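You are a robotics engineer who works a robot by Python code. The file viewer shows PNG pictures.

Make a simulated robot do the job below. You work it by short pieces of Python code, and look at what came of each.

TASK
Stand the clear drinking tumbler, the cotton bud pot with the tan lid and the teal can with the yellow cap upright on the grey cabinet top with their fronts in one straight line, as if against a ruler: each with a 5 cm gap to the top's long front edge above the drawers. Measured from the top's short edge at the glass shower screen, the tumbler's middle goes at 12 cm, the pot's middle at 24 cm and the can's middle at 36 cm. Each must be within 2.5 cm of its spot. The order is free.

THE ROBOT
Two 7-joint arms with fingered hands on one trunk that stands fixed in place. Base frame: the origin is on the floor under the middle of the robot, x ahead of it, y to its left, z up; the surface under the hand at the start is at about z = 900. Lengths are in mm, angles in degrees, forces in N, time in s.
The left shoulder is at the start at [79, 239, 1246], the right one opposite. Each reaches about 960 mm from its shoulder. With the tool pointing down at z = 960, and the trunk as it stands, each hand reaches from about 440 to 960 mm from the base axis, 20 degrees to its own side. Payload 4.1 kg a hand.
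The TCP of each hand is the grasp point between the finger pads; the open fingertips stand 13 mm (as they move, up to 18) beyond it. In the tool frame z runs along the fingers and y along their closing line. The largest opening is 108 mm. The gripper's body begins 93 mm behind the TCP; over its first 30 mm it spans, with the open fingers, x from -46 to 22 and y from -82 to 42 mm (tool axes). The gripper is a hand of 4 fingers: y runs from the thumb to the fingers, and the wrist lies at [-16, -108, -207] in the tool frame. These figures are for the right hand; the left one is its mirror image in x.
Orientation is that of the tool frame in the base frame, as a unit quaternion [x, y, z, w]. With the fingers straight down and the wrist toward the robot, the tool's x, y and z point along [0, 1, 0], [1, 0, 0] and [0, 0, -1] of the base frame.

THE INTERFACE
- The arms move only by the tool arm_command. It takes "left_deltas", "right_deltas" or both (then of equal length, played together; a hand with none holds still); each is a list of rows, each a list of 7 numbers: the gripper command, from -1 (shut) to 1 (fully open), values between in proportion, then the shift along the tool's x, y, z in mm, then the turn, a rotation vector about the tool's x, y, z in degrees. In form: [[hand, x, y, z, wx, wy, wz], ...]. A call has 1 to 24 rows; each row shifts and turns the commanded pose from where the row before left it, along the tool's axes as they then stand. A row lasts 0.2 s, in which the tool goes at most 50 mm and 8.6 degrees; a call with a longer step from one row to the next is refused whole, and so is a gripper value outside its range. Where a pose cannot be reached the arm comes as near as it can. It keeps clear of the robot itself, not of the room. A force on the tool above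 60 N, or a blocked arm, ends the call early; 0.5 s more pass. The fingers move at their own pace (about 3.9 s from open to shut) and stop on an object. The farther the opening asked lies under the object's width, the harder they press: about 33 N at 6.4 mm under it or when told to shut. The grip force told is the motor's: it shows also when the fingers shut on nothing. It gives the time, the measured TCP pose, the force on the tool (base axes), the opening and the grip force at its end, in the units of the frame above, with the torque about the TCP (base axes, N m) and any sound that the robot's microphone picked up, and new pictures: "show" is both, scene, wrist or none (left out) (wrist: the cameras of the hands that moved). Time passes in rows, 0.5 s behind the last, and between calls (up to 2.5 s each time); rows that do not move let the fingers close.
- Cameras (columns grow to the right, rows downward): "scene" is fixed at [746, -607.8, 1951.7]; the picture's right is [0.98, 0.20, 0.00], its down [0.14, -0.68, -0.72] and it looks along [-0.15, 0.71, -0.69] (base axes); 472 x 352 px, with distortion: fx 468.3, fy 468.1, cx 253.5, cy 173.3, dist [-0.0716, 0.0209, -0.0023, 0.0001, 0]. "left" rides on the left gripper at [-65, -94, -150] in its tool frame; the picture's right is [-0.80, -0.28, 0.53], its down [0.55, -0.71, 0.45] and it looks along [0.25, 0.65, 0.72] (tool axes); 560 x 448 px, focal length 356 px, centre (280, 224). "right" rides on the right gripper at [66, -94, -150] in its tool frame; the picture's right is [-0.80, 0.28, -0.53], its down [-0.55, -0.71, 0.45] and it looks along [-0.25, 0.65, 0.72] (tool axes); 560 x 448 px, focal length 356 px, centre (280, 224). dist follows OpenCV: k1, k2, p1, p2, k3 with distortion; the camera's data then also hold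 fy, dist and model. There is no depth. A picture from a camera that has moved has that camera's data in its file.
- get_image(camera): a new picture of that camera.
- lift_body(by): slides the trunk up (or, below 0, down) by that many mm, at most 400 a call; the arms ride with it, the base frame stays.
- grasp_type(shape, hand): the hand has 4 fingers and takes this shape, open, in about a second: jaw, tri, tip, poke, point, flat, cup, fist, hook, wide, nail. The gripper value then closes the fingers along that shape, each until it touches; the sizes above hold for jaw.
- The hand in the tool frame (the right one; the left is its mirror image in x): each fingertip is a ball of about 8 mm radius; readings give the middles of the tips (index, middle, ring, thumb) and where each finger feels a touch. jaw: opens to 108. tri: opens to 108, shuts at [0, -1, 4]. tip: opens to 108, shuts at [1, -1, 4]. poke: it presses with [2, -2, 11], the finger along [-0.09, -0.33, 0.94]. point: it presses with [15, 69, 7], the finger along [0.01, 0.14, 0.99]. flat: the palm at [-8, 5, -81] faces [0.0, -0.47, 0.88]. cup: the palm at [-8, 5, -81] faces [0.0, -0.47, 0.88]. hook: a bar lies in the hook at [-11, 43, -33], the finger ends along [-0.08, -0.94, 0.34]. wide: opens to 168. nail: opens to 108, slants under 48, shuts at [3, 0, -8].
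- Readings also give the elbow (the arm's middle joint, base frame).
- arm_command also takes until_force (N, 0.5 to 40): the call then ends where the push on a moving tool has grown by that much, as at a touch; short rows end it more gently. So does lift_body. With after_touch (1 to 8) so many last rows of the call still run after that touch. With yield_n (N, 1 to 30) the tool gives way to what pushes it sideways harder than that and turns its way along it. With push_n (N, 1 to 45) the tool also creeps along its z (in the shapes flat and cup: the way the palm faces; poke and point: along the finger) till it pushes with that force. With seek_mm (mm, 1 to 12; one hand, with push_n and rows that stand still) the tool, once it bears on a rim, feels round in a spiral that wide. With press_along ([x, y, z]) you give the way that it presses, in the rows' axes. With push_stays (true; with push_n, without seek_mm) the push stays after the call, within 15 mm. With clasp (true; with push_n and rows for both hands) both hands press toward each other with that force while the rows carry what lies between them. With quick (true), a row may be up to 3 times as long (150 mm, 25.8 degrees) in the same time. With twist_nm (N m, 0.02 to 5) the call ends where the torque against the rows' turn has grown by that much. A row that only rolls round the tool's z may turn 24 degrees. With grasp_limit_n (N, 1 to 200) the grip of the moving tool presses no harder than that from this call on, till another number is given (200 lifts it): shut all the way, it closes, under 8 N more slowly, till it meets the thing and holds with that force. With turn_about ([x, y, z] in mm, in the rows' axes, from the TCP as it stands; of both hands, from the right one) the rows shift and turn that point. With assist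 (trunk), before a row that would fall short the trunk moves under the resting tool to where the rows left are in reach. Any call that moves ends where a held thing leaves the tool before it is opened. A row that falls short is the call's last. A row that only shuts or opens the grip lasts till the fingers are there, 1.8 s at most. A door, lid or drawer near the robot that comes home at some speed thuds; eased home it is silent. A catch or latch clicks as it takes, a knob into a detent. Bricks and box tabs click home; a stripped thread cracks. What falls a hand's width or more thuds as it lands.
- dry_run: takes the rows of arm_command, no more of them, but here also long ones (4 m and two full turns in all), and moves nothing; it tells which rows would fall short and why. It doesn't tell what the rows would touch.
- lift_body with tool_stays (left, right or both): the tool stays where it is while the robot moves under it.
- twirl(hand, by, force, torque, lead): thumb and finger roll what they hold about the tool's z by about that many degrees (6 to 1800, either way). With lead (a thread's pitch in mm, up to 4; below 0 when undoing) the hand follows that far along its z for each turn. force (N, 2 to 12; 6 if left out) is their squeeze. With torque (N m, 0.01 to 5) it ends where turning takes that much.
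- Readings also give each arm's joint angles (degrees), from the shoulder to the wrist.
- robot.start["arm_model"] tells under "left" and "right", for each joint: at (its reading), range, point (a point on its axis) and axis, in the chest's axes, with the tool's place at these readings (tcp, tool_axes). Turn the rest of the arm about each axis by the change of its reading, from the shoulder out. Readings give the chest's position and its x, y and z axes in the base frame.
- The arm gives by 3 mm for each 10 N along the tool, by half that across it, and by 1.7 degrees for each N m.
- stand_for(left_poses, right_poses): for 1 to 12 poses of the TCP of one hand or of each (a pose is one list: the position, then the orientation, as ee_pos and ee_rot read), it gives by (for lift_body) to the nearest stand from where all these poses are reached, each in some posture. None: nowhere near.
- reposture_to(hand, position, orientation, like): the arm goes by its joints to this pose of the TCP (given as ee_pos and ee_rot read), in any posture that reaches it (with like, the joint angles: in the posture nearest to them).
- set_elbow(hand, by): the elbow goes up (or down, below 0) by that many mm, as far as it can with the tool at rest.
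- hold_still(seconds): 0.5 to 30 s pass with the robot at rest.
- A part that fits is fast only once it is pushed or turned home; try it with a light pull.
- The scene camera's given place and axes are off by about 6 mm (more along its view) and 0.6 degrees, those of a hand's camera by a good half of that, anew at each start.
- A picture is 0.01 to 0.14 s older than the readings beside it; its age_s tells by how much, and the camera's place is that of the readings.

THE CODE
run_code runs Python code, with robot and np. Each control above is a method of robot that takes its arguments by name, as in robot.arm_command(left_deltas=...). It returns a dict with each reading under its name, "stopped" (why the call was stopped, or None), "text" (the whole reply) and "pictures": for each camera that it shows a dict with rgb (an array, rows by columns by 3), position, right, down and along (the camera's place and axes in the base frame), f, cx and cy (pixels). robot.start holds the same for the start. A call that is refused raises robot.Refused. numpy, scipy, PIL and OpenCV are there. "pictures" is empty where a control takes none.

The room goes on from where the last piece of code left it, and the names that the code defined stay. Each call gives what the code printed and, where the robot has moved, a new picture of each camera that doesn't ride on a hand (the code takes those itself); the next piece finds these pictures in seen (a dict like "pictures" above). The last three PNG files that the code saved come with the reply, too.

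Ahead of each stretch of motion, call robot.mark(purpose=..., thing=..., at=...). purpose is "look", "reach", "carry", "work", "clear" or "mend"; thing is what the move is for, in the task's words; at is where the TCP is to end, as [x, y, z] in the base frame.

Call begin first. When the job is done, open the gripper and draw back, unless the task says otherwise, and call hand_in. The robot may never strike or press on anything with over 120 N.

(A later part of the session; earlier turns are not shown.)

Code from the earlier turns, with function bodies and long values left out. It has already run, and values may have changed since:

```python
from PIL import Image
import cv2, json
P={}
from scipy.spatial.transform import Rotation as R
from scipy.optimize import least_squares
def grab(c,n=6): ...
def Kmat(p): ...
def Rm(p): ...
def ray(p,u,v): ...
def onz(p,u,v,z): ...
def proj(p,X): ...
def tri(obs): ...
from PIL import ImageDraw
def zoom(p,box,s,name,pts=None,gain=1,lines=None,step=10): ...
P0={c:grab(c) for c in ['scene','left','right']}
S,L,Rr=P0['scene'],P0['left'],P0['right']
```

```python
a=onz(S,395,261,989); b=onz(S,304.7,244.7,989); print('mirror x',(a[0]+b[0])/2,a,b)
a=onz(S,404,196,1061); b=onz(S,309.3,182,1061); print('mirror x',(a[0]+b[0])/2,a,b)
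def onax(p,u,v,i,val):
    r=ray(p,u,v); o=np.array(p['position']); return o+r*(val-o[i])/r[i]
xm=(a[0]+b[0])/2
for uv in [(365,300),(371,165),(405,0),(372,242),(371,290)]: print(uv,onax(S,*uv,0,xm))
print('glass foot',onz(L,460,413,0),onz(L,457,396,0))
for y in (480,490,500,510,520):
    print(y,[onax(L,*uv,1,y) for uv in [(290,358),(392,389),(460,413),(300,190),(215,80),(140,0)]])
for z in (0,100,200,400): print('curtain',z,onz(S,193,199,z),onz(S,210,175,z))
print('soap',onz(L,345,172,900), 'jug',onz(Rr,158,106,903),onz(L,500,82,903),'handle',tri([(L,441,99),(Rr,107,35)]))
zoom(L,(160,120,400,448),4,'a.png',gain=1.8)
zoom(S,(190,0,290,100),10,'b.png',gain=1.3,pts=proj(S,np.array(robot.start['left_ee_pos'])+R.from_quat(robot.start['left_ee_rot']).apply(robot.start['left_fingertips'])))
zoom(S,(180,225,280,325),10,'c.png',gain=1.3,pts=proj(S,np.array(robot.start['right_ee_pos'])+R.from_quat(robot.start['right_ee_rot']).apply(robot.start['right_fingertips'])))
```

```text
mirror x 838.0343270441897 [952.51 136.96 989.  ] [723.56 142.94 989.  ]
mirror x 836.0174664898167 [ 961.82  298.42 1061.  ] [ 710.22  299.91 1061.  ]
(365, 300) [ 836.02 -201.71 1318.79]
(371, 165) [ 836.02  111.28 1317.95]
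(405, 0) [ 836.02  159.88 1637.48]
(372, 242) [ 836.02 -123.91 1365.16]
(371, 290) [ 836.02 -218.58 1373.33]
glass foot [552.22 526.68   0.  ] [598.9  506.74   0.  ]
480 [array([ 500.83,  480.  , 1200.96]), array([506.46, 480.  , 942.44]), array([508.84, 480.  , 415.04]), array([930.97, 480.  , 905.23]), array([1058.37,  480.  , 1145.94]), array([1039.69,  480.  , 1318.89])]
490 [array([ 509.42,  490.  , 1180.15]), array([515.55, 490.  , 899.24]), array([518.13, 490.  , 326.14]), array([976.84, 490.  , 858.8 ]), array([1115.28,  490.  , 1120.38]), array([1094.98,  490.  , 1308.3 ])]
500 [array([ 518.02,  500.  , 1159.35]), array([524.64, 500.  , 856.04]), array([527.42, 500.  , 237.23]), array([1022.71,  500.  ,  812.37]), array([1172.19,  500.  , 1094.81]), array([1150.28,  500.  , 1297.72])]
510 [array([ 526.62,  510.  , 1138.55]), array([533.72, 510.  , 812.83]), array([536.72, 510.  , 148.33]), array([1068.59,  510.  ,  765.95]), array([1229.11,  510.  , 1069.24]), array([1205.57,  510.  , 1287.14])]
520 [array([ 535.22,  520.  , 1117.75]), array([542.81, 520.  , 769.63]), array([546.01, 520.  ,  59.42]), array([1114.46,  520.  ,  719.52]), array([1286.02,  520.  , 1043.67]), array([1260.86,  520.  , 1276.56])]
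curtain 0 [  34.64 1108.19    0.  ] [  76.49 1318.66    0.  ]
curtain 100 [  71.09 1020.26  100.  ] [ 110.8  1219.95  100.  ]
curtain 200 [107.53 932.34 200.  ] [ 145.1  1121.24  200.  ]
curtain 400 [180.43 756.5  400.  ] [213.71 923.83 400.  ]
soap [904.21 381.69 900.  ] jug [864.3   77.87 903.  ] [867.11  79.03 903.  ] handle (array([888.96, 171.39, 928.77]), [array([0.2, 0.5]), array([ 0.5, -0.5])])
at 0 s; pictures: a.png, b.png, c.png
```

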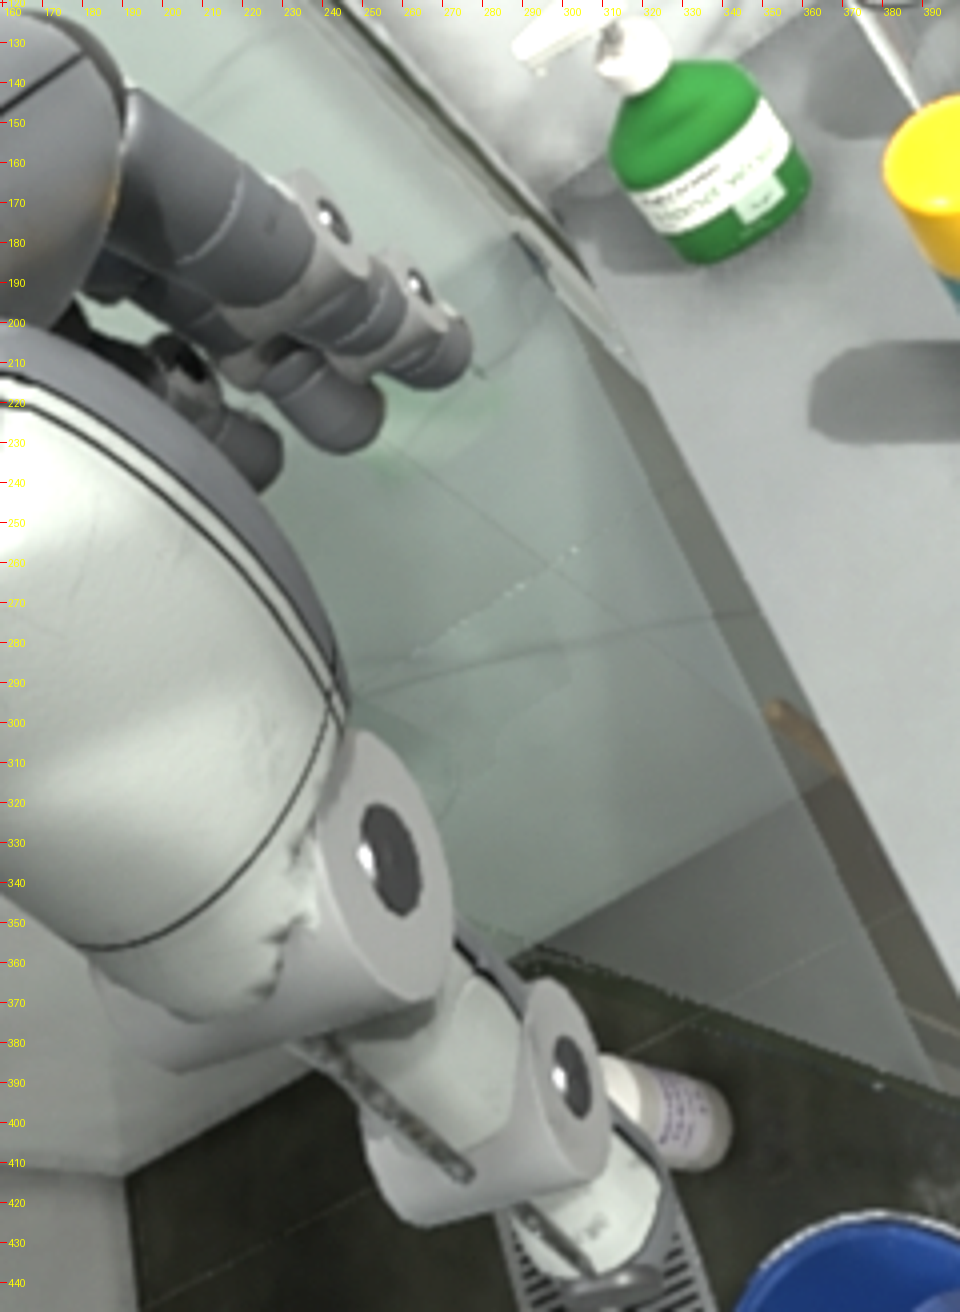

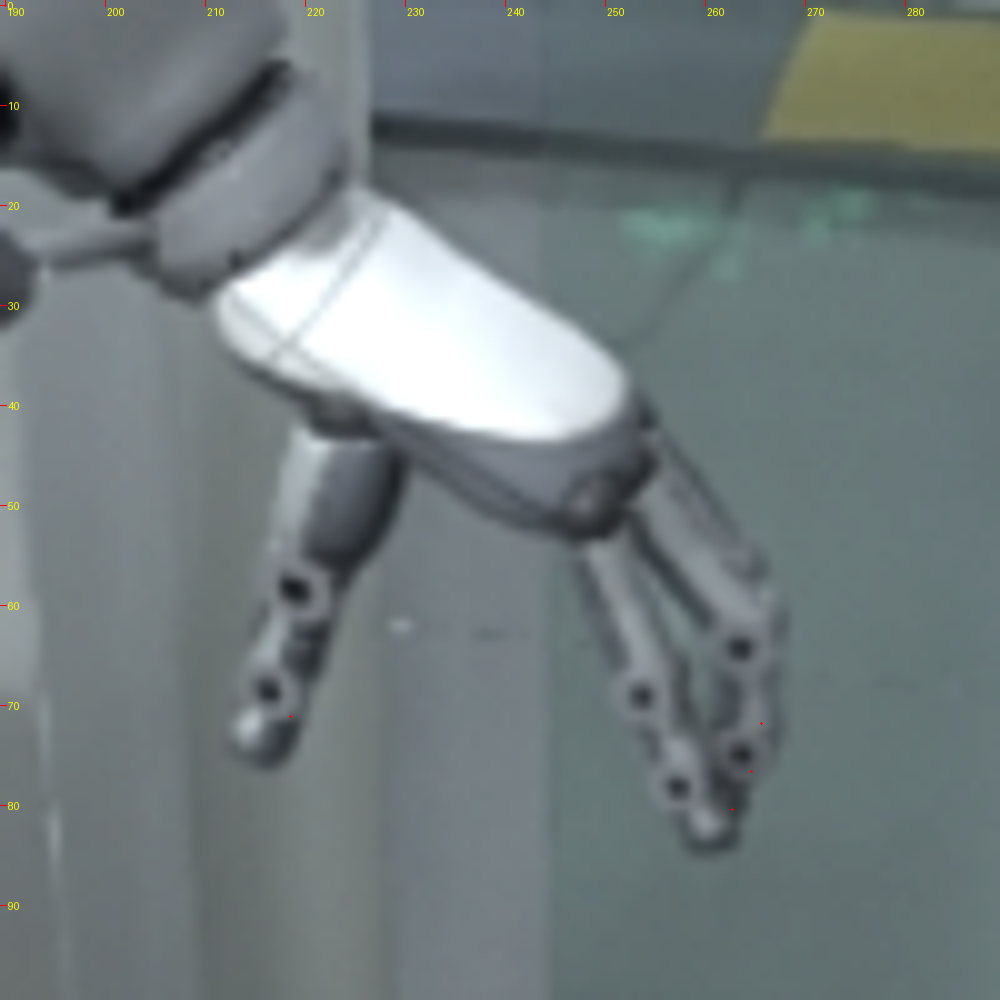

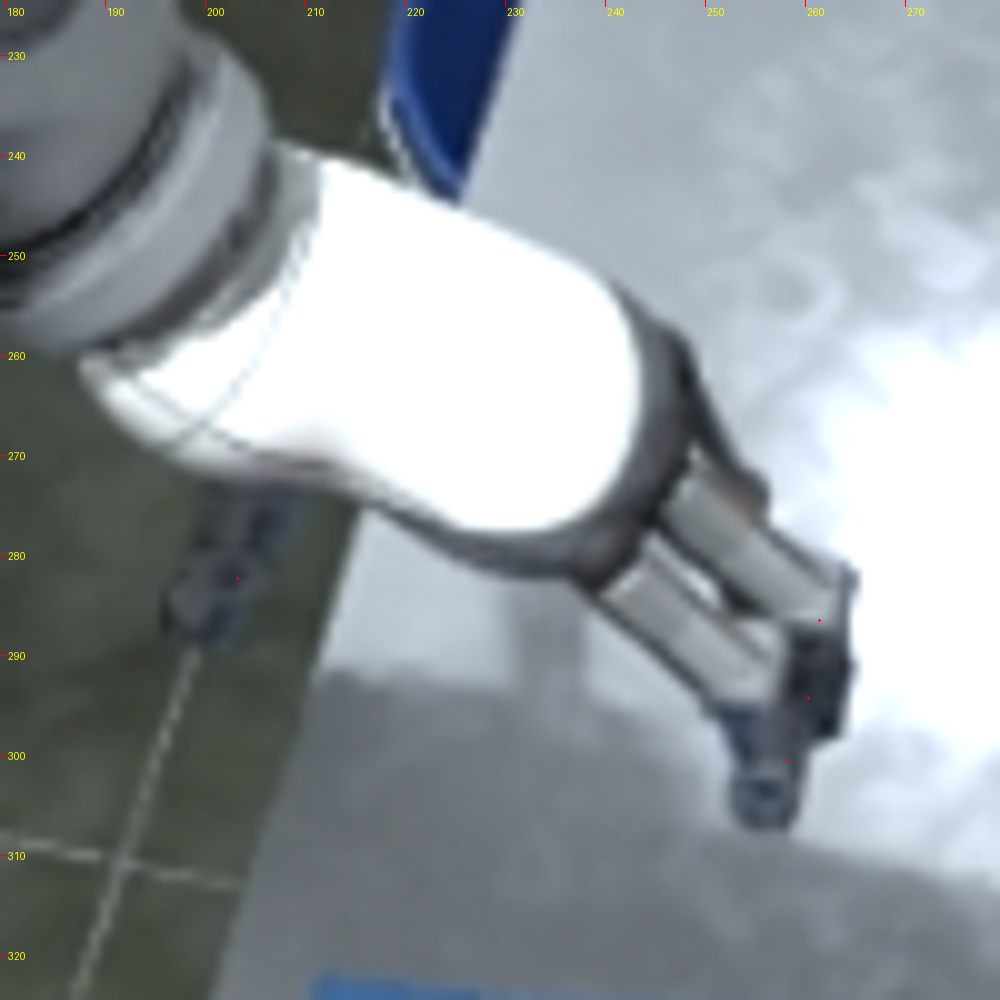

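```python
st=robot.start
def tips(r,h): return np.array(r[h+'_ee_pos'])+R.from_quat(r[h+'_ee_rot']).apply(r[h+'_fingertips'])
print(proj(L,tips(st,'left')),proj(Rr,tips(st,'right')))
def adj(p,c):
    q=dict(p);M=Rm(p);q['position']=np.array(p['position'])+M@c[:3]
    M=M@R.from_rotvec(np.radians(c[3:])).as_matrix()
    q['right'],q['down'],q['along']=M.T;return q
tl,tr=tips(st,'left'),tips(st,'right')
known=[('scene',tl[3],215.7,73.3),('scene',tl[0],260.3,82),('scene',tr[3],199.8,285.7),('scene',tr[2],256,304),
 ('left',tl[0],266,205.5),('left',tl[1],244,221.5)]
shared=[([('scene',246.8,175.3),('left',407.3,383)],0),([('scene',309.3,182),('left',398.5,157)],None),([('scene',304.7,244.7),('left',512.3,112.7)],None),
([('scene',211.3,322.3),('right',106.3,415.5)],2),([('scene',312.8,336.7),('right',215,202)],2),([('scene',352,343.6),('right',328,138)],None)]
front=[('scene',246.8,175.3),('scene',226,244),('scene',193.5,351),('left',407.3,383),('left',559,307),('right',0,414),('right',88,447)]
side=[('scene',246.8,175.3),('scene',362,192.3),('left',407.3,383),('left',321,216)]
names=['scene','left','right']
def res(x):
    C={n:adj(P0[n],x[6*i:6*i+6]) for i,n in enumerate(names)}
    zt,xf,ys,th=x[18:22]; r=[]
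    r+=list(x[:6]/[4,4,7,.4,.4,.4])+list(x[6:12]/[2.2,2.2,3.5,.22,.22,.22])+list(x[12:18]/[2.2,2.2,3.5,.22,.22,.22])+[(zt-900)/8]
    for n,X,u,v in known: r+=list((proj(C[n],X)[0]-[u,v])/(0.7 if n=='scene' else 2))
    for ob,dz in shared:
        X,e=tri([(C[n],u,v) for n,u,v in ob])
        for n,u,v in ob: r+=list((proj(C[n],X)[0]-[u,v])/.6)
        if dz is not None: r.append((X[2]-zt-dz)/1.5)
    for n,u,v in front:
        X=onz(C[n],u,v,zt); r.append((X[0]-xf+th*(X[1]-ys))/1.5)
    for n,u,v in side:
        X=onz(C[n],u,v,zt); r.append((X[1]-ys-th*(X[0]-xf))/1.5)
    return np.array(r)
sol=least_squares(res,np.r_[np.zeros(18),900,510,463,0],x_scale=np.r_[[3,3,3,.3,.3,.3]*3,3,3,3,.01])
print(sol.x,sol.x[-1],sol.fun)
print('sd',np.sqrt(np.diag(np.linalg.inv(sol.jac.T@sol.jac))))
CAL={n:sol.x[6*i:6*i+6] for i,n in enumerate(names)}
C={n:adj(P0[n],CAL[n]) for n in names}
ZT,XF,YS,TH=sol.x[18:22]
for ob,dz in shared: print(tri([(C[n],u,v) for n,u,v in ob]))
def circ(obs,z):
    X=np.array([onz(p,u,v,z)[:2] for p,u,v in obs])
    s=least_squares(lambda c:np.linalg.norm(X-c[:2],axis=1)-c[2],np.r_[X.mean(0),30]); return s.x,np.abs(s.fun).max()
zz=lambda pts,x0,y0,s:[(x0+x/s-.5,y0+y/s-.5) for x,y in pts]
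rim=zz([(447,260),(470,200),(530,148),(600,128),(655,145),(673,185),(650,240),(590,288),(520,308),(470,297)],280,60,5)
for z in (985,990,995,1000,1005): print('rim',z,circ([(C['left'],*q) for q in rim],z))
tb=[(C['right'],*q) for q in zz([(62,30),(110,85),(250,143),(310,148),(365,135),(392,105)],0,0,5)]
print('tumbler base',circ(tb,ZT))
lid=zz([(1005,290),(1040,222),(1120,172),(1210,157),(1290,180),(1328,240),(1290,315),(1220,360),(1130,377),(1040,355)],280,60,5)
print('lid',circ([(C['left'],*q) for q in lid],989))
print('pot base',circ([(C['right'],*q) for q in zz([(0,730),(80,765),(180,777),(270,760),(325,725),(342,685)],0,0,5)],ZT))
print('pot base L',circ([(C['left'],*q) for q in zz([(1045,500),(1085,547),(1160,566),(1240,552),(1300,510),(1323,460)],280,60,5)],ZT))
print('can base',circ([(C['left'],*q) for q in zz([(678,820),(700,833),(735,837),(775,822),(803,793),(812,765)],280,60,5)]+[(C['scene'],*q) for q in zz([(643,425),(660,452),(690,461),(720,455),(738,435)],190,150,6)],ZT))
```

```text
[[271.33 210.78]
 [247.99 225.18]
 [224.01 237.96]
 [316.83 429.93]] [[289.45 207.12]
 [313.12 222.3 ]
 [338.04 235.41]
 [244.35 426.04]]
[ -1.24  -1.3    5.8    0.23   0.39  -0.12   2.25   1.99  -0.19  -0.11   0.09  -0.14  -0.3    0.52   1.78  -0.08   0.03   0.1  901.36 509.81 463.83   0.  ] 0.00275919187430969 [-0.31 -0.32  0.83  0.59  0.97 -0.29  1.02  0.9  -0.06 -0.52  0.41 -0.66 -0.14  0.23  0.51 -0.38  0.14  0.43  0.17  0.26 -0.38 -0.02  0.66  0.45 -0.22 -0.71
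  0.01  0.65  0.71  0.   -0.09  0.12 -0.05  0.27  0.21  0.13 -0.06  0.05 -0.16 -0.07 -0.3   0.16 -0.66 -0.22  0.03 -0.01 -0.01  0.1   0.43  0.08 -0.08  0.05
  0.21 -0.11  0.08 -0.11  0.05  0.24 -0.53  0.14  0.71 -0.19  0.55 -0.95  0.27  0.34 -0.83  0.43  0.06]
sd [2.86 3.18 3.01 0.16 0.15 0.14 1.09 1.08 2.62 0.19 0.18 0.17 1.74 1.51 1.77 0.19 0.19 0.19 2.4  1.48 2.02 0.  ]
(array([509.26, 464.31, 901.56]), [array([ 0.1, -0. ]), array([0.2, 0.1])])
(array([ 715.67,  308.71, 1063.09]), [array([-0.,  0.]), array([-0.1, -0. ])])
(array([728.53, 150.61, 992.05]), [array([-0.2,  0.1]), array([-0.4, -0.1])])
(array([534.46, -63.92, 904.01]), [array([ 0., -0.]), array([-0. ,  0.1])])
(array([781.77, -50.78, 903.19]), [array([ 0., -0.]), array([0. , 0.1])])
(array([ 859.84, -114.87, 1025.49]), [array([ 0. , -0.1]), array([0. , 0.1])])
rim 985 (array([892.53, 249.46,  38.94]), np.float64(0.7688821971715214))
rim 990 (array([887.1 , 250.72,  38.51]), np.float64(0.7604154363276336))
rim 995 (array([881.67, 251.98,  38.08]), np.float64(0.7519486756695741))
rim 1000 (array([876.24, 253.24,  37.65]), np.float64(0.743481915138176))
rim 1005 (array([870.81, 254.5 ,  37.22]), np.float64(0.7350151545058878))
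tumbler base (array([891.34, 250.9 ,  36.2 ]), np.float64(1.0294742566359716))
lid (array([731.28, 149.66,  37.17]), np.float64(0.5765458116052642))
pot base (array([730.57, 150.03,  36.02]), np.float64(0.43217284237798737))
pot base L (array([727.39, 151.7 ,  35.85]), np.float64(0.36884625292966433))
can base (array([716.2 , 309.96,  22.18]), np.float64(1.3317036278280767))
at 0 s; pictures: none, as the robot has not moved
```

```python
def ring(x,y,z,r,n=40):
    t=np.linspace(0,2*np.pi,n); return np.c_[x+r*np.cos(t),y+r*np.sin(t),np.full(n,z)]
OB=dict(can=(716,309,23.5,1063),pot=(729.5,150.5,36.5,991),tum=(888,251,37,990))
def rings(p,obs):
    return np.vstack([proj(p,ring(x,y,z,r)) for x,y,r,h in obs for z in (ZT,h)])
zoom(C['left'],(340,70,560,240),6,'a.png',pts=rings(C['left'],OB.values()),gain=1.3)
zoom(C['scene'],(280,165,390,285),9,'b.png',pts=rings(C['scene'],OB.values()))
zoom(C['right'],(0,0,140,170),6,'c.png',pts=rings(C['right'],OB.values()),gain=1.3)
for x in (890,905,920): print('soap pump',onax(C['left'],309,116,0,x),onax(C['left'],289,132,0,x),onax(C['left'],318,131,0,x))
print([onz(C['left'],u,v,ZT) for u,v in [(331,184),(345,181),(360,170),(362,163)]])
for x in (880,890,900): print('jug handle',onax(C['left'],427,58,0,x),onax(C['left'],442,40,0,x),onax(C['left'],448,25,0,x))
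```

```text
soap pump [ 890.    374.68 1070.18] [ 890.    416.38 1068.84] [ 890.    376.91 1033.4 ]
soap pump [ 905.    375.01 1058.91] [ 905.    417.99 1057.52] [ 905.    377.31 1021.  ]
soap pump [ 920.    375.35 1047.63] [ 920.   419.6 1046.2] [ 920.    377.71 1008.59]
[array([891.78, 416.72, 901.36]), array([877.15, 390.19, 901.36]), array([878.79, 354.73, 901.36]), array([891.06, 343.98, 901.36])]
jug handle [ 880.    176.15 1029.14] [ 880.    147.86 1040.34] [ 880.    134.51 1056.57]
jug handle [ 890.    172.24 1020.61] [ 890.    143.36 1032.05] [ 890.    129.74 1048.61]
jug handle [ 900.    168.34 1012.08] [ 900.    138.87 1023.75] [ 900.    124.96 1040.65]
at 0 s; pictures: a.png, b.png, c.png
```

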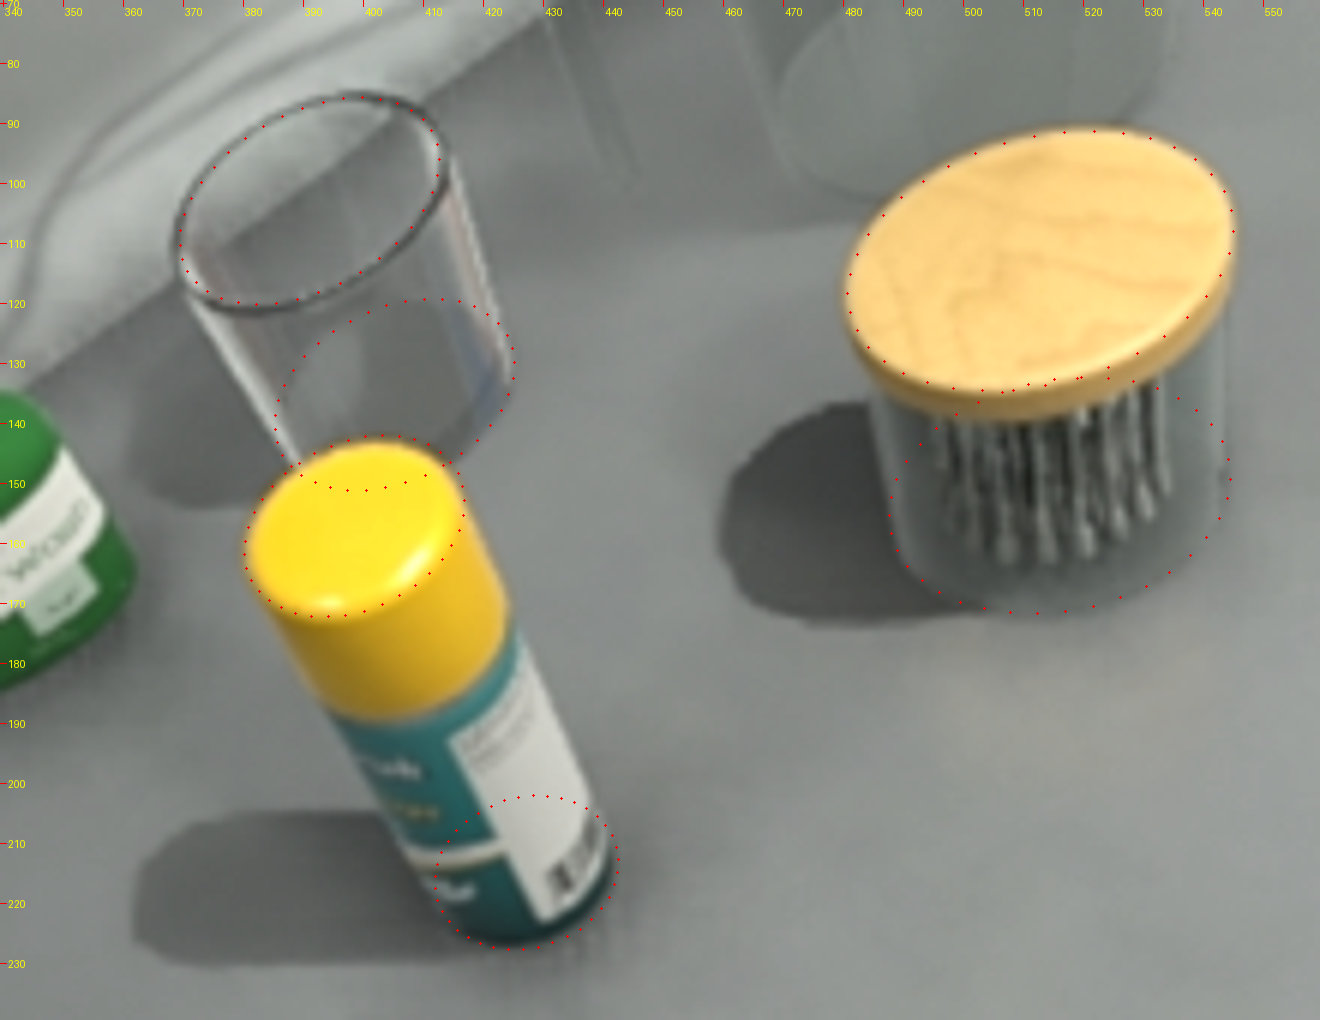

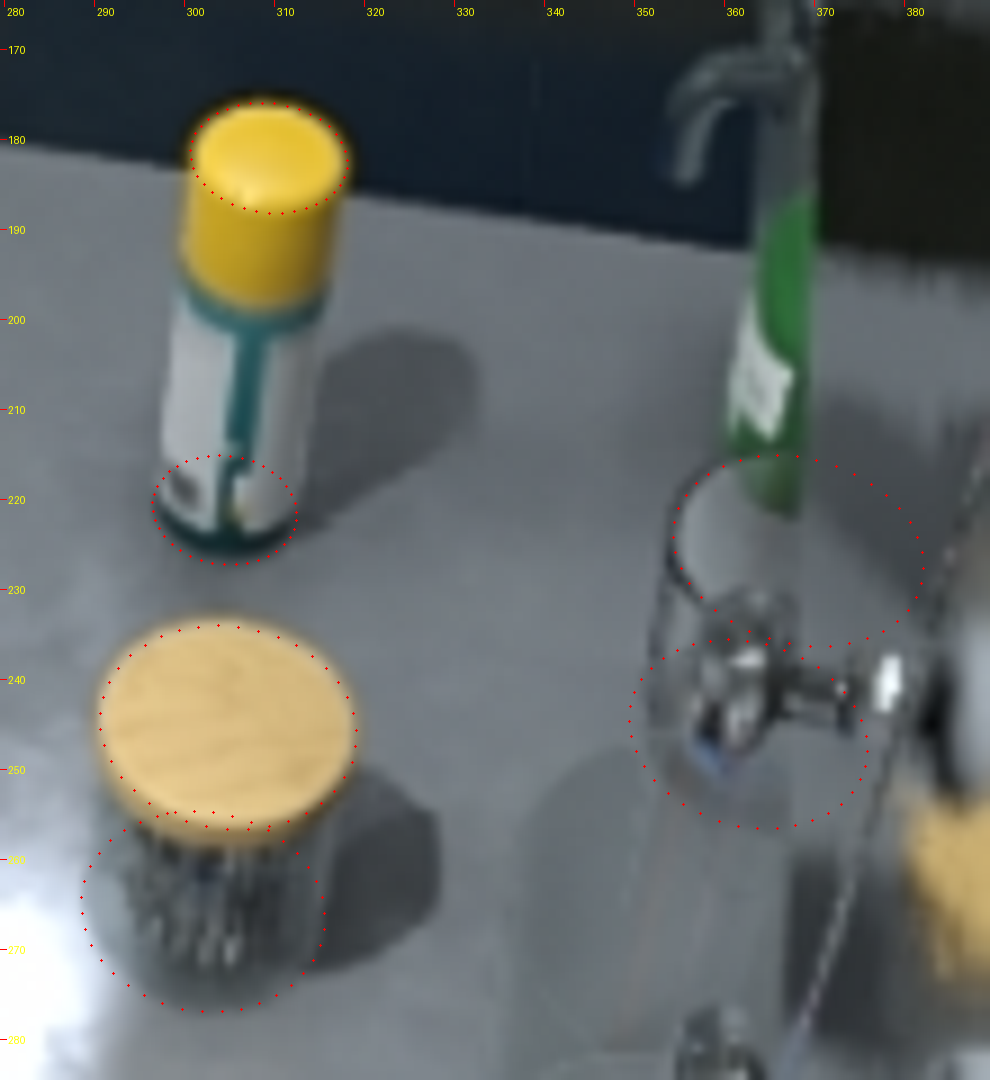

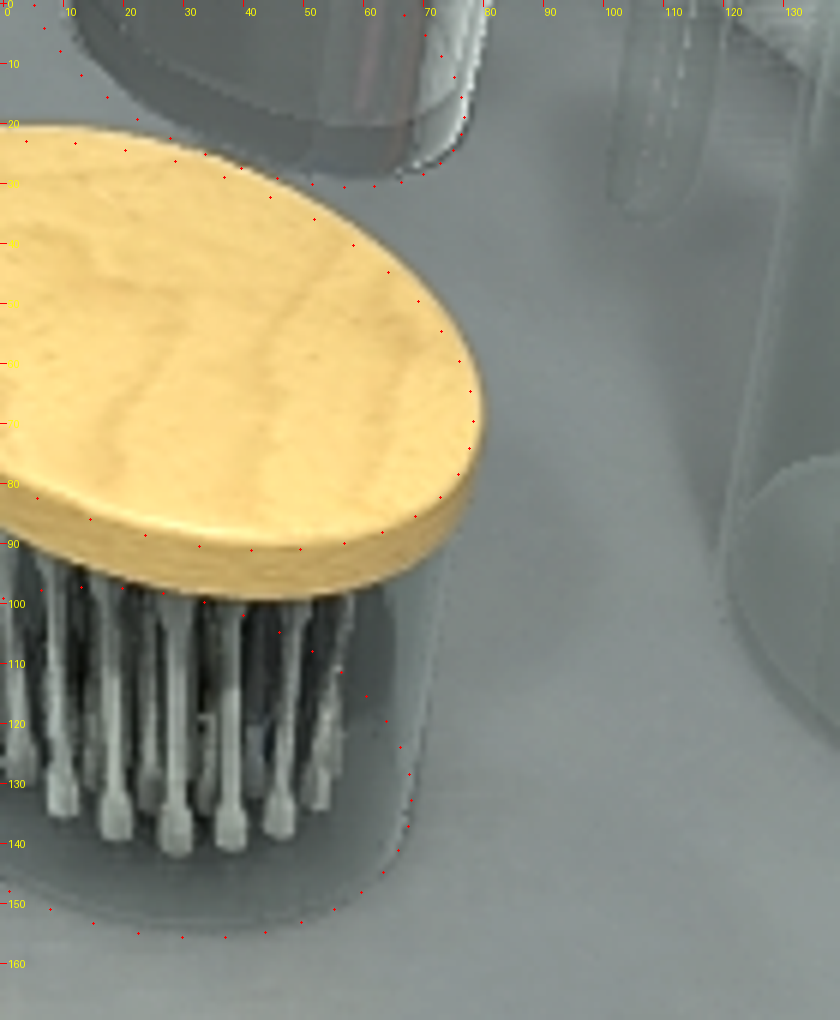

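```python
from scipy.interpolate import CubicSpline, PchipInterpolator
from scipy.spatial.transform import Slerp
def ori(a,t):
    a,t=np.radians([a,t]); z=np.array([np.cos(t)*np.cos(a),np.cos(t)*np.sin(a),-np.sin(t)]); y=np.array([-np.sin(a),np.cos(a),0])
    return R.from_matrix(np.c_[np.cross(y,z),y,z])
gv=lambda w:float(np.clip(2*w/108-1,-1,1))
def path(wps,v=40,w=7.0,ramp=2.5,nmin=3):
    Pp=np.array([q[0] for q in wps],float);R0=wps[0][1]
    rv=np.array([(R0.inv()*q[1]).as_rotvec() for q in wps]);G=np.array([q[2] for q in wps],float)
    d=np.maximum(np.linalg.norm(np.diff(Pp,axis=0),axis=1)/v,np.degrees(np.linalg.norm(np.diff(rv,axis=0),axis=1))/w)
    s=np.r_[0,np.cumsum(d)]; f=PchipInterpolator(s,np.c_[Pp,rv,G])
    ss=np.linspace(0,s[-1],600);F=f(ss)
    c=np.r_[0,np.cumsum(np.maximum(np.linalg.norm(np.diff(F[:,:3],axis=0),axis=1)/v,np.degrees(np.linalg.norm(np.diff(F[:,3:6],axis=0),axis=1))/w))]
    n=nmin
    while True:
        k=np.arange(n)+.5; pr=np.minimum(1,np.minimum(k,n-k)/ramp)
        if pr.sum()>=c[-1]:break
        n+=1
    u=np.interp(np.r_[0,np.cumsum(pr)]/pr.sum()*c[-1],c,ss);F=f(u)
    return [(q[:3],R0*R.from_rotvec(q[3:6]),float(np.clip(q[6],-1,1))) for q in F]
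def rows(ps):
    return [[b[2],*map(float,a[1].inv().apply(b[0]-a[0])),*map(float,np.degrees((a[1].inv()*b[1]).as_rotvec()))] for a,b in zip(ps[:-1],ps[1:])]
am=robot.start['arm_model']['left']; CH=np.array(st['chest position']); CA=np.array(st['chest axes']).T
def fk(q):
    M=np.eye(3);t=np.zeros(3);pts=[]
    for i in range(7):
        p=np.array(am['point'][i]);a=np.array(am['axis'][i]);pts.append(M@p+t)
        Q=R.from_rotvec(a/np.linalg.norm(a)*np.radians(q[i]-am['at'][i])).as_matrix()
        t=t+M@(p-Q@p);M=M@Q
    return CH+CA@(M@np.array(am['tcp'])+t),R.from_matrix(CA@M@np.array(am['tool_axes']).T),CH+np.array(pts)@CA.T
rng=np.array(am['range'])
def ik(p,r,q0):
    def e(q):
        a,b,_=fk(q);return np.r_[a-p,3*np.degrees((b.inv()*r).as_rotvec()),.05*(q-q0)]
    s=least_squares(e,np.clip(q0,rng[:,0]+.1,rng[:,1]-.1),bounds=(rng[:,0],rng[:,1]));return s.x,np.abs(s.fun[:6]).max()
def handpts(w):
    h=w/2+8
    return np.array([[-9,h,6,9],[10,h,6,9],[28,h,2,9],[5,-h,4,9],[-12,(h+35)/2+4,-30,10],[10,h+6,-28,10],[32,h+6,-30,10],[-12,32,-72,14],[10,32,-75,14],[35,30,-75,16],
     [0,-(h+42)/2,-35,13],[-3,-40,-70,20],[12,-5,-100,36],[12,-45,-125,38],[16,-75,-165,45],[16,-108,-207,58],[-65,-94,-150,25]],float)
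OBS=dict(can=(716,309.5,23,1063),pot=(729.5,150.5,37.5,992),tum=(888,250,38,990),soap=(903,382,40,1065),jug=(865,78,64,1055),handle=(887,160,16,1035))
def clear(ps,skip=(),wmin=0):
    out={}
    for p,r,g in ps:
        H=handpts(max(wmin,(g+1)*54));X=p+r.apply(H[:,:3]);rad=H[:,3]
        D={}
        for k,(x,y,rr,h) in OBS.items():
            if k in skip:continue
            dr=np.hypot(X[:,0]-x,X[:,1]-y)-rr;dz=X[:,2]-h
            D[k]=np.where((dr>0)&(dz>0),np.hypot(dr,dz),np.maximum(dr,dz))-rad
        D['glass']=np.hypot(np.maximum(0,505-X[:,0]),488-X[:,1])-rad
        D['top']=np.hypot(np.maximum(0,510-X[:,0]),X[:,2]-ZT)-rad
        D['wall']=997-X[:,0]-rad
        D['mirror']=np.hypot(np.maximum(0,810-X[:,0]),np.maximum(0,1310-X[:,2]))-rad
        for k,v in D.items():
            if k not in out or v.min()<out[k][0]: out[k]=(int(v.min()),int(v.argmin()))
    return out
def cur(r,g): return (np.array(r['left_ee_pos'],float),R.from_quat(r['left_ee_rot']),g)
def sim(ps,q,every=4):
    for i,(p,r,g) in enumerate(ps):
        q,e=ik(p,r,np.array(q))
        if i%every==0 or i==len(ps)-1: print(i,p.round(0),q.round(0),'elbow',fk(q)[2][3].round(0),round(e,1))
    return q
A=np.array
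Rc=ori(-35,20); gc=A([716,309.5,981.])+Rc.apply([0,0,1])
pre=gc+Rc.apply([0,0,-85])
p1=path([cur(st,1),(A([555,385,1140.]),Slerp([0,1],R.concatenate([cur(st,1)[1],Rc]))(0.55),gv(95)),(pre,Rc,gv(84))])
print(len(p1),clear(p1)); q=sim(p1,st['left_joint angles'])
p2=path([p1[-1],(gc,Rc,gv(84))],v=25); print(len(p2),clear(p2)); q=sim(p2,q)
print(robot.dry_run(left_deltas=rows(p1)+rows(p2))['text'])
def spot(d,r): 
    return A([XF+50+r+TH*d, YS-d+TH*(50+r)])
print(spot(120,37),spot(240,36.5),spot(360,22.5))
Rcp=ori(-68,20);Rp=ori(-68,25);Rpp=ori(-55,25);Rt=ori(-90,90)
key=[cur(st,1),p1[8],p1[-1],p2[-1],(A([615,250,1020.]),ori(-50,20),0),(A([583,104,981.]),Rcp,0),(A([560,175,1005.]),Rcp,0),(A([700,225,990.]),Rp,1),(A([729,150,953.]),Rp,1),(A([597,224,953.]),Rpp,1),(A([570,260,1050.]),Rpp,1),(A([888,243,1050.]),Rt,1),(A([888,243,970.]),Rt,1),(A([597,337,970.]),Rt,1),(A([560,337,1120.]),Rt,1)]
print(robot.dry_run(left_deltas=rows(key))['text'])
sim(path(key[3:]),q)
```

```text
16 {'can': (54, 0), 'pot': (147, 3), 'tum': (199, 0), 'soap': (167, 0), 'jug': (263, 3), 'handle': (278, 3), 'glass': (4, 9), 'top': (72, 2), 'wall': (300, 0), 'mirror': (234, 5)}
0 [ 494.  429. 1289.] [ 26. 105.   7. 126.  97. -79.  45.] elbow [ 112.  604. 1364.] 0.0
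4 [ 512.  410. 1230.] [ 11.  87.  19. 134.  79. -80.  63.] elbow [ 126.  621. 1244.] 0.0
8 [ 553.  386. 1143.] [  5.  65.  10. 139.  47. -72.  84.] elbow [ 124.  589. 1092.] 0.0
12 [ 616.  364. 1052.] [  4.  36.  -0. 130.  14. -61.  95.] elbow [128. 464. 937.] 0.0
15 [ 651.  355. 1010.] [  5.  22.  -1. 120.   3. -51.  98.] elbow [134. 383. 893.] 0.0
7 {'can': (18, 0), 'pot': (76, 3), 'tum': (118, 0), 'soap': (105, 0), 'jug': (184, 3), 'handle': (199, 3), 'glass': (45, 12), 'top': (43, 2), 'wall': (235, 0), 'mirror': (301, 16)}
0 [ 651.  355. 1010.] [  5.  22.  -1. 120.   3. -51.  98.] elbow [134. 383. 893.] 0.0
4 [702. 319. 987.] [ 11.  17.  -4. 110.  -3. -47.  98.] elbow [176. 344. 889.] 0.0
6 [717. 309. 981.] [ 12.  15.  -4. 107.  -5. -46.  98.] elbow [187. 333. 889.] 0.0
every row is in reach
left fingertips at the last pose, as now bent (base frame): [[756.0, 354.0, 991.0], [751.0, 358.0, 973.0], [743.0, 364.0, 957.0], [679.0, 258.0, 976.0]]
[597.14 344.07] [596.97 224.07] [583.3  104.03]
every row is in reach
left fingertips at the last pose, as now bent (base frame): [[618.0, 327.0, 1118.0], [619.0, 346.0, 1118.0], [619.0, 364.0, 1122.0], [496.0, 343.0, 1120.0]]
0 [717. 309. 981.] [ 12.  15.  -4. 107.  -5. -46.  98.] elbow [187. 333. 889.] 0.0
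4 [ 625.  264. 1018.] [  4.  24.  -8. 127.   8. -52.  96.] elbow [128. 390. 895.] 0.0
8 [590. 118. 986.] [  5.  23. -23. 127.  13. -46.  90.] elbow [131. 376. 890.] 0.0
12 [ 610.  206. 1002.] [  6.  38. -16. 126.  30. -42.  88.] elbow [140. 468. 942.] 0.0
16 [724. 173. 963.] [ 21.  32. -22. 104.  31. -38.  83.] elbow [239. 420. 947.] 0.0
20 [613. 212. 953.] [  2.  25. -15. 123.  10. -47.  90.] elbow [113. 391. 893.] 0.0
24 [ 591.  259. 1050.] [  6.  38.  -9. 135.  22. -61.  94.] elbow [138. 472. 945.] 0.0
28 [ 710.  252. 1050.] [ 32.  47. -22. 114.  36. -68.  77.] elbow [ 286.  491. 1042.] 0.0
32 [ 830.  246. 1050.] [ 59.  41. -38.  81.  44. -71.  49.] elbow [ 406.  417. 1136.] 0.0
36 [887. 243. 970.] [ 67.  30. -48.  52.  45. -61.  32.] elbow [ 446.  334. 1150.] 0.0
40 [739. 296. 970.] [ 46.  49. -41.  98.  41. -74.  47.] elbow [ 343.  481. 1100.] 0.0
44 [589. 337. 975.] [ 27.  65. -32. 127.  40. -77.  56.] elbow [ 225.  568. 1109.] 0.0
48 [ 560.  337. 1112.] [ 37.  74. -22. 135.  60. -88.  59.] elbow [ 235.  587. 1191.] 0.0
49 [ 560.  337. 1120.] [ 37.  75. -21. 135.  61. -88.  59.] elbow [ 237.  587. 1196.] 0.0
at 0 s; pictures: scene
```

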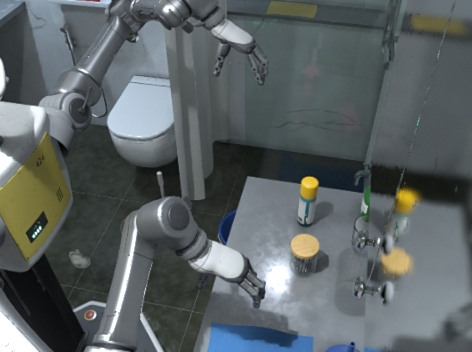

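```python
LAST=None;CMD=cur(st,1)
def brief(r):
    print({k:r[k] for k in r if k.startswith('left') or k in('stopped','time','chest position') or 'sound' in k})
def run(ps,show='wrist',**kw):
    global LAST,CMD
    rw=rows(ps); assert len(rw)<=24,len(rw)
    r=robot.arm_command(left_deltas=rw,show=show,**kw);LAST=r
    CMD=ps[-1] if not r['stopped'] else cur(r,ps[-1][2])
    brief(r);print('err',A(r['left_ee_pos'])-ps[-1][0],np.degrees((ps[-1][1].inv()*R.from_quat(r['left_ee_rot'])).as_rotvec()))
    return r
def mid(a,b,t): return Slerp([0,1],R.concatenate([a,b]))(t)
p1=path([CMD,(A([535,368,1165.]),mid(CMD[1],Rc,.47),gv(95)),(pre,Rc,gv(84))])
print(len(p1),clear(p1[2:]))
robot.mark(purpose='reach',thing='teal can with the yellow cap',at=gc.tolist())
r=run(p1)
OB['can']=(716,309.5,22.5,1062)
L1=grab('left',3);c=adj(L1,CAL['left'])
zoom(c,(0,0,560,448),2,'a.png',pts=rings(c,OB.values()),gain=1.2,step=20)
```

```text
16 {'can': (54, 0), 'pot': (147, 3), 'tum': (199, 0), 'soap': (167, 0), 'jug': (263, 3), 'handle': (278, 3), 'glass': (12, 9), 'top': (72, 2), 'wall': (300, 0), 'mirror': (238, 5)}
{'stopped': None, 'time': 4.1, 'left_ee_pos': [648.6, 351.8, 1010.5], 'left_ee_rot': [0.249, 0.78, -0.172, 0.549], 'left_force': [-0.6, -0.8, -0.1], 'left_wrist_torque': [0.03, -0.01, -0.01], 'left_gripper_width': 84.8, 'left_grip_force': 0.0, 'left_shape': 'jaw', 'left_fingertips': [[-9.1, 49.8, 3.8], [10.7, 50.0, 3.5], [26.7, 50.3, 0.7], [6.2, -50.1, 3.0]], 'left_joint angles': [3.5, 25.4, -3.1, 121.1, 1.3, -50.0, 102.9], 'left_elbow': [124.0, 399.0, 899.3], "left joints allow a turn about the tool's z of": [350.0, -100.0], 'chest position': [4.7, 1.4, 1242.9]}
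err [-2.74 -2.97  0.77] [ 0.09 -0.19  0.34]
at 4 s; pictures: scene, a.png
```

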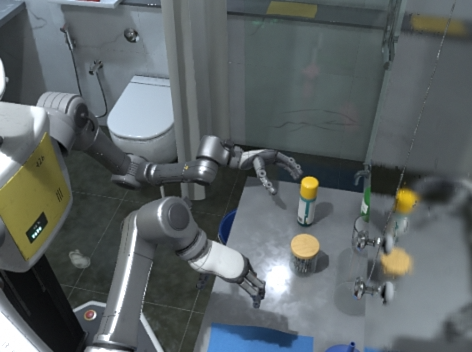

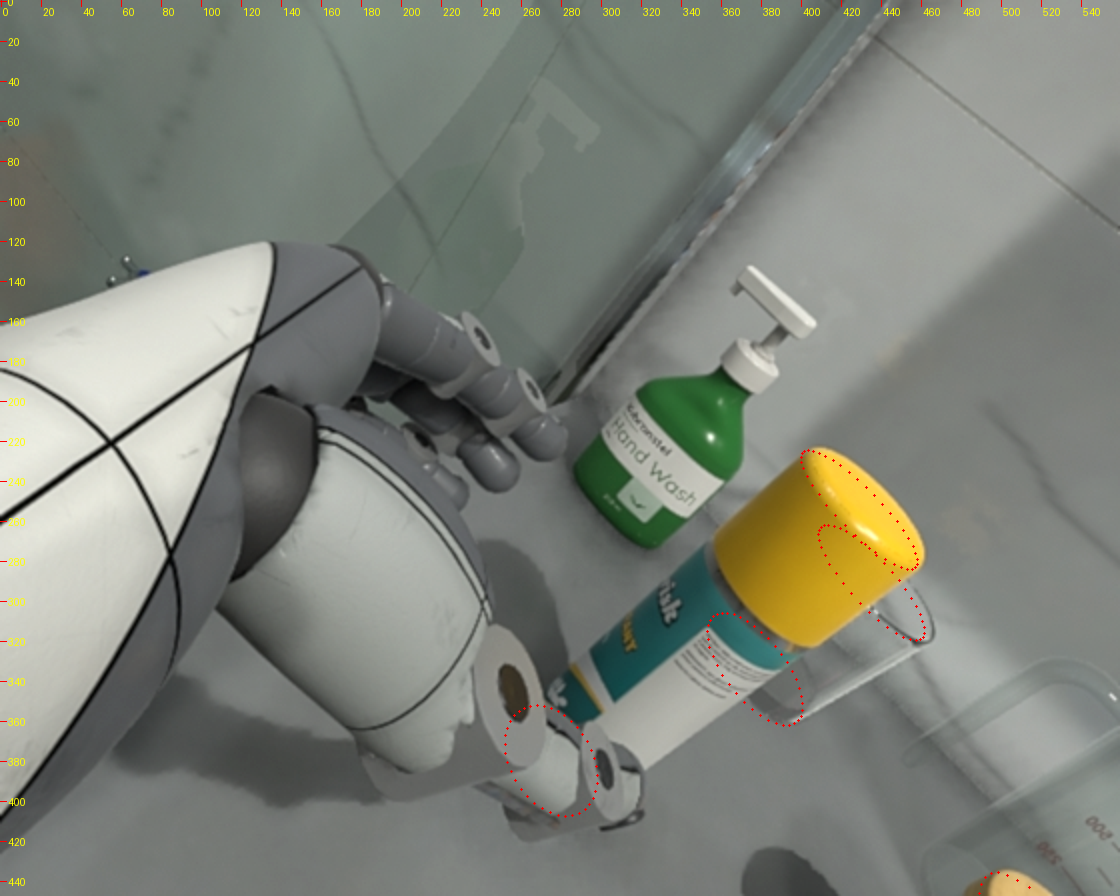

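```python
# tool pose from the hand camera's pose (no motion needed)
R0=R.from_quat(st['left_ee_rot']);camR=R0.inv()*R.from_matrix(Rm(L));camP=R0.inv().apply(L['position']-A(st['left_ee_pos']))
def now(g=None):
    p=robot.get_image(camera='left')['pictures']['left'];r=R.from_matrix(Rm(p))*camR.inv()
    return (p['position']-r.apply(camP),r,CMD[2] if g is None else g)
n=now();print(n[0],CMD[0])
r=run(path([n,(gc+A([0,-1,0]),Rc,gv(84))],v=25),show='none')
n=now();print(n[0],CMD[0])
L2=grab('left',2);c=adj(L2,CAL['left'])
zoom(c,(0,0,560,448),2,'a.png',pts=rings(c,OB.values()),gain=1.2,step=20)
if np.linalg.norm(n[0]-CMD[0])<4 and not r['stopped']:
    r=robot.arm_command(left_deltas=[[gv(25),0,0,0,0,0,0]],grasp_limit_n=16,show='wrist');LAST=r;print(r['text']);CMD=(CMD[0],CMD[1],gv(25))
    c=adj(r['pictures']['left'],CAL['left'])
    zoom(c,(0,0,560,448),2,'b.png',pts=rings(c,OB.values()),gain=1.2,step=20)
```

```text
[ 649.92  351.48 1011.63] [ 651.34  354.77 1009.73]
{'stopped': None, 'time': 5.8, 'left_ee_pos': [715.4, 310.5, 980.8], 'left_ee_rot': [0.246, 0.782, -0.173, 0.545], 'left_force': [0.3, 0.0, 0.7], 'left_wrist_torque': [-0.01, 0.0, -0.01], 'left_gripper_width': 84.5, 'left_grip_force': 0.1, 'left_shape': 'jaw', 'left_fingertips': [[-9.1, 49.8, 3.8], [10.4, 49.7, 3.7], [26.7, 50.3, 0.7], [6.2, -50.1, 3.0]], 'left_joint angles': [11.7, 18.4, -6.4, 108.3, -5.5, -46.5, 103.0], 'left_elbow': [182.8, 350.4, 893.5], "left joints allow a turn about the tool's z of": [340.0, -110.0], 'chest position': [5.1, 1.1, 1243.2]}
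err [-1.37  2.54  0.14] [ 0.07  0.21 -0.12]
[717.61 308.8  982.27] [716.77 307.96 980.66]
time: 7.5
left_ee_pos: [715.6, 310.5, 980.6]
left_ee_rot: [0.246, 0.782, -0.173, 0.545]
left_force: [-1.0, -0.4, 0.3]
left_mean force: [-0.12, -0.15, 0.23]
left_wrist_torque: [0.06, 0.02, 0.01]
left_gripper_width: 41.8
left_grip_force: 16.3
left_shape: jaw
left_fingertips: [[-8.2, 27.1, 4.5], [9.4, 27.7, 4.3], [27.2, 26.0, 0.0], [2.9, -30.6, 3.2]]
left_touch: [[-8.7, 22.0, 3.1], [9.7, 22.2, 4.4], [25.8, 19.1, 2.6], [1.6, -25.1, 2.3]]
left_joint angles: [11.7, 18.3, -6.4, 108.2, -5.6, -46.4, 103.0]
left_elbow: [182.8, 350.4, 893.5]
right_ee_pos: [591.6, -84.4, 1107.0]
right_ee_rot: [0.707, 0.707, -0.001, 0.0]
right_force: [-0.8, -0.1, -0.1]
right_mean force: [-0.28, -0.08, 0.1]
right_wrist_torque: [0.02, 0.01, 0.01]
right_gripper_width: 107.8
right_grip_force: 0.1
right_shape: jaw
right_fingertips: [[9.4, 61.2, 4.1], [-9.6, 62.6, 4.3], [-27.4, 61.7, 0.0], [-7.0, -61.0, 2.4]]
right_joint angles: [66.1, 42.8, -51.2, 129.2, 48.8, -107.1, 83.2]
right_elbow: [421.2, -408.4, 1177.2]
left joints allow a turn about the tool's z of: [340.0, -110.0]
trunk travel left (down, up): [-751.0, 189.0]
chest position: [5.1, 1.1, 1243.2]
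chest axes: [[1.0, 0.0, -0.0038], [0.0, 1.0, -0.0003], [0.0038, 0.0003, 1.0]]
at 7 s; pictures: scene, a.png, b.png
```

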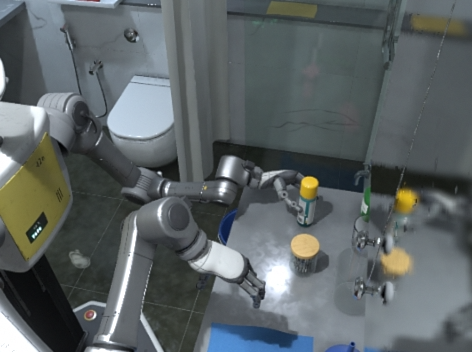

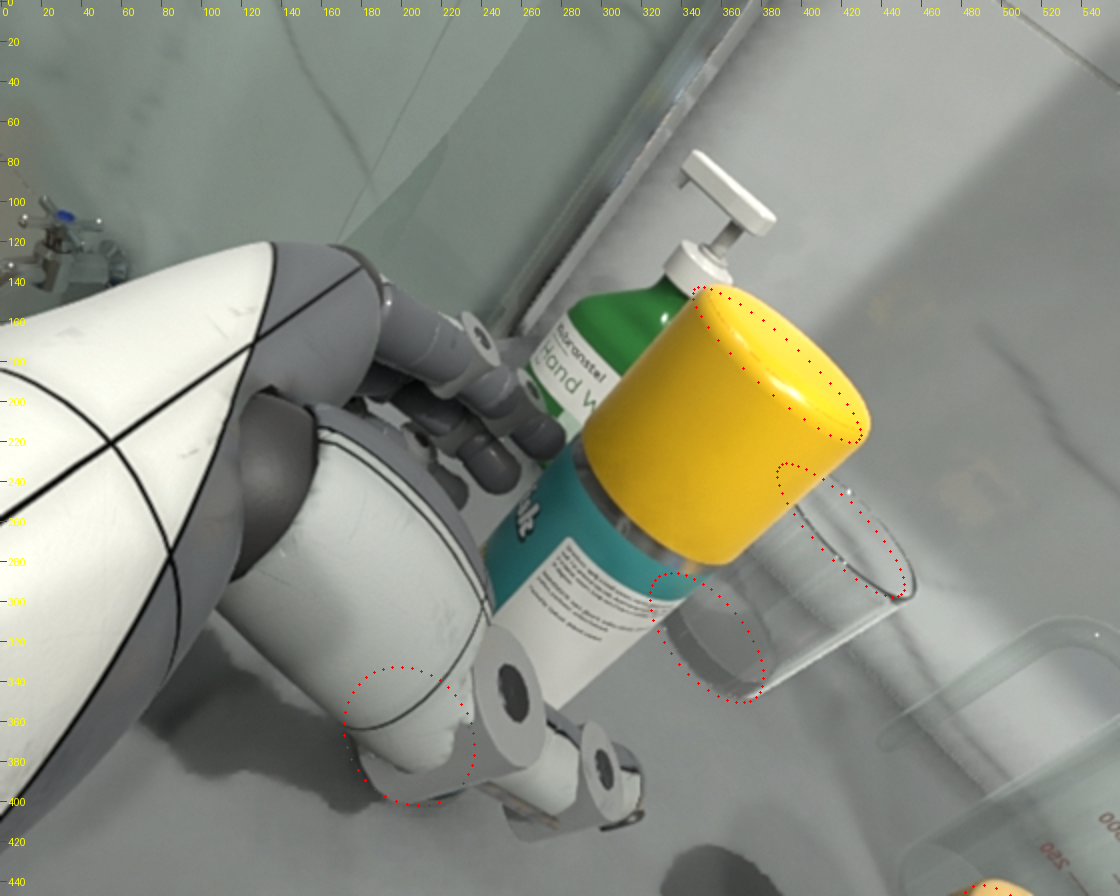

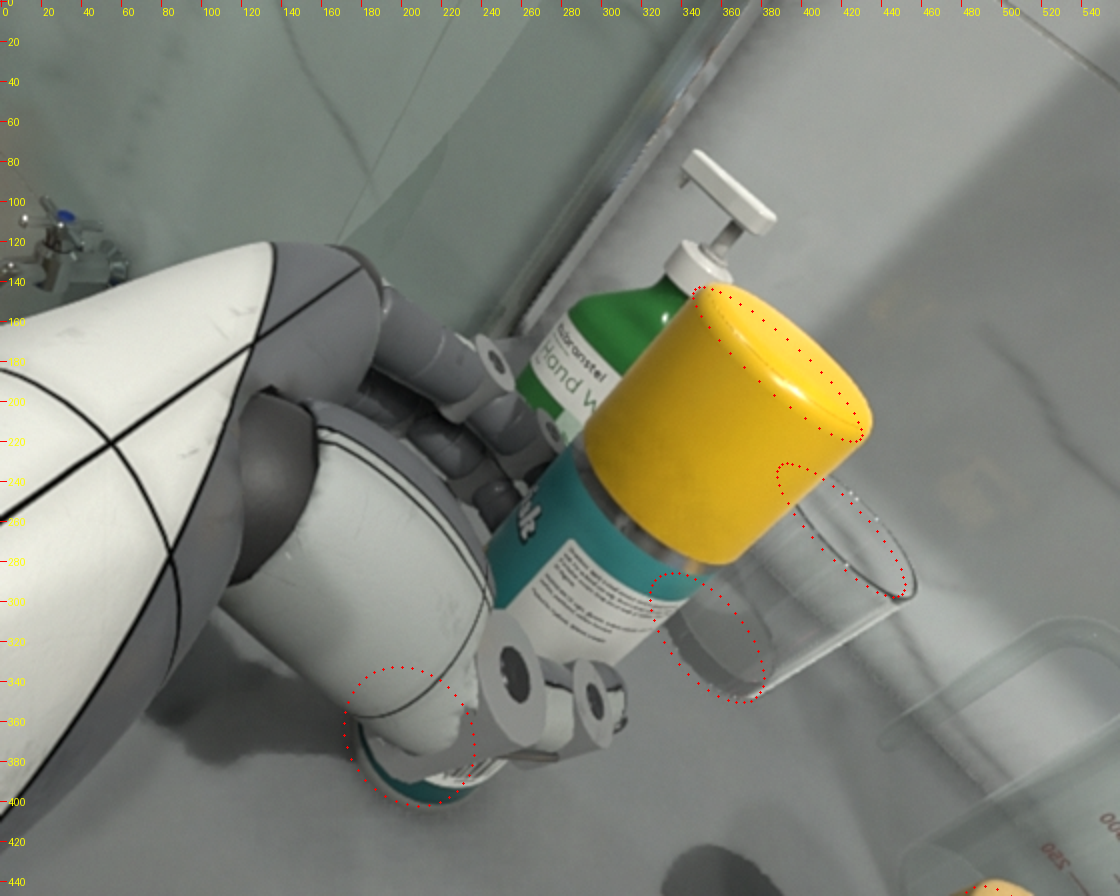

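```python
sc=spot(360,22.5)
off=Rcp.apply([0,-1.5,-1]); pc=A([sc[0]-off[0],sc[1]-off[1],981.])
s0=(A([716.5,309.3,981.]),Rc,gv(25))
ps=path([s0,(A([706,306,1008.]),ori(-37,20),gv(25)),(A([622,245,1025.]),ori(-52,20),gv(25)),(A([587,130,1015.]),ori(-66,20),gv(25)),(pc+[0,0,7],Rcp,gv(25))],v=32,ramp=3)
print(len(ps),clear(ps,skip=['can'],wmin=45))
robot.mark(purpose='carry',thing='teal can with the yellow cap',at=pc.tolist())
r=run(ps)
OB['can']=(sc[0],sc[1],22.5,1062);OBS['can']=(sc[0],sc[1],23,1065)
c=adj(grab('left',2),CAL['left'])
zoom(c,(0,0,560,448),2,'a.png',pts=rings(c,OB.values()),gain=1.2,step=20)
c=adj(grab('scene',3),CAL['scene'])
zoom(c,(190,150,410,352),5,'b.png',pts=rings(c,OB.values()))
```

```text
14 {'pot': (66, 1), 'tum': (119, 0), 'soap': (121, 0), 'jug': (177, 0), 'handle': (198, 3), 'glass': (90, 12), 'top': (43, 2), 'wall': (246, 0), 'mirror': (284, 7)}
{'stopped': None, 'time': 10.6, 'left_ee_pos': [584.0, 104.0, 988.2], 'left_ee_rot': [0.457, 0.681, -0.32, 0.475], 'left_force': [0.1, 0.1, -1.3], 'left_wrist_torque': [0.02, -0.01, -0.04], 'left_gripper_width': 40.5, 'left_grip_force': 16.7, 'left_shape': 'jaw', 'left_fingertips': [[-8.5, 26.7, 4.1], [9.1, 28.9, 3.8], [27.2, 26.0, 0.0], [2.9, -30.6, 3.2]], 'left_touch': [[-8.7, 21.8, 3.7], [9.6, 21.5, 3.8], [26.8, 20.9, 0.9], [2.5, -25.3, 3.4]], 'left_joint angles': [5.2, 24.7, -25.4, 128.5, 11.0, -46.6, 93.0], 'left_elbow': [136.7, 383.7, 892.7], "left joints allow a turn about the tool's z of": [360.0, -100.0], 'chest position': [4.9, 0.9, 1243.3]}
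err [-1.04  0.28  0.2 ] [-0.16  0.14 -0.16]
at 11 s; pictures: scene, a.png, b.png
```

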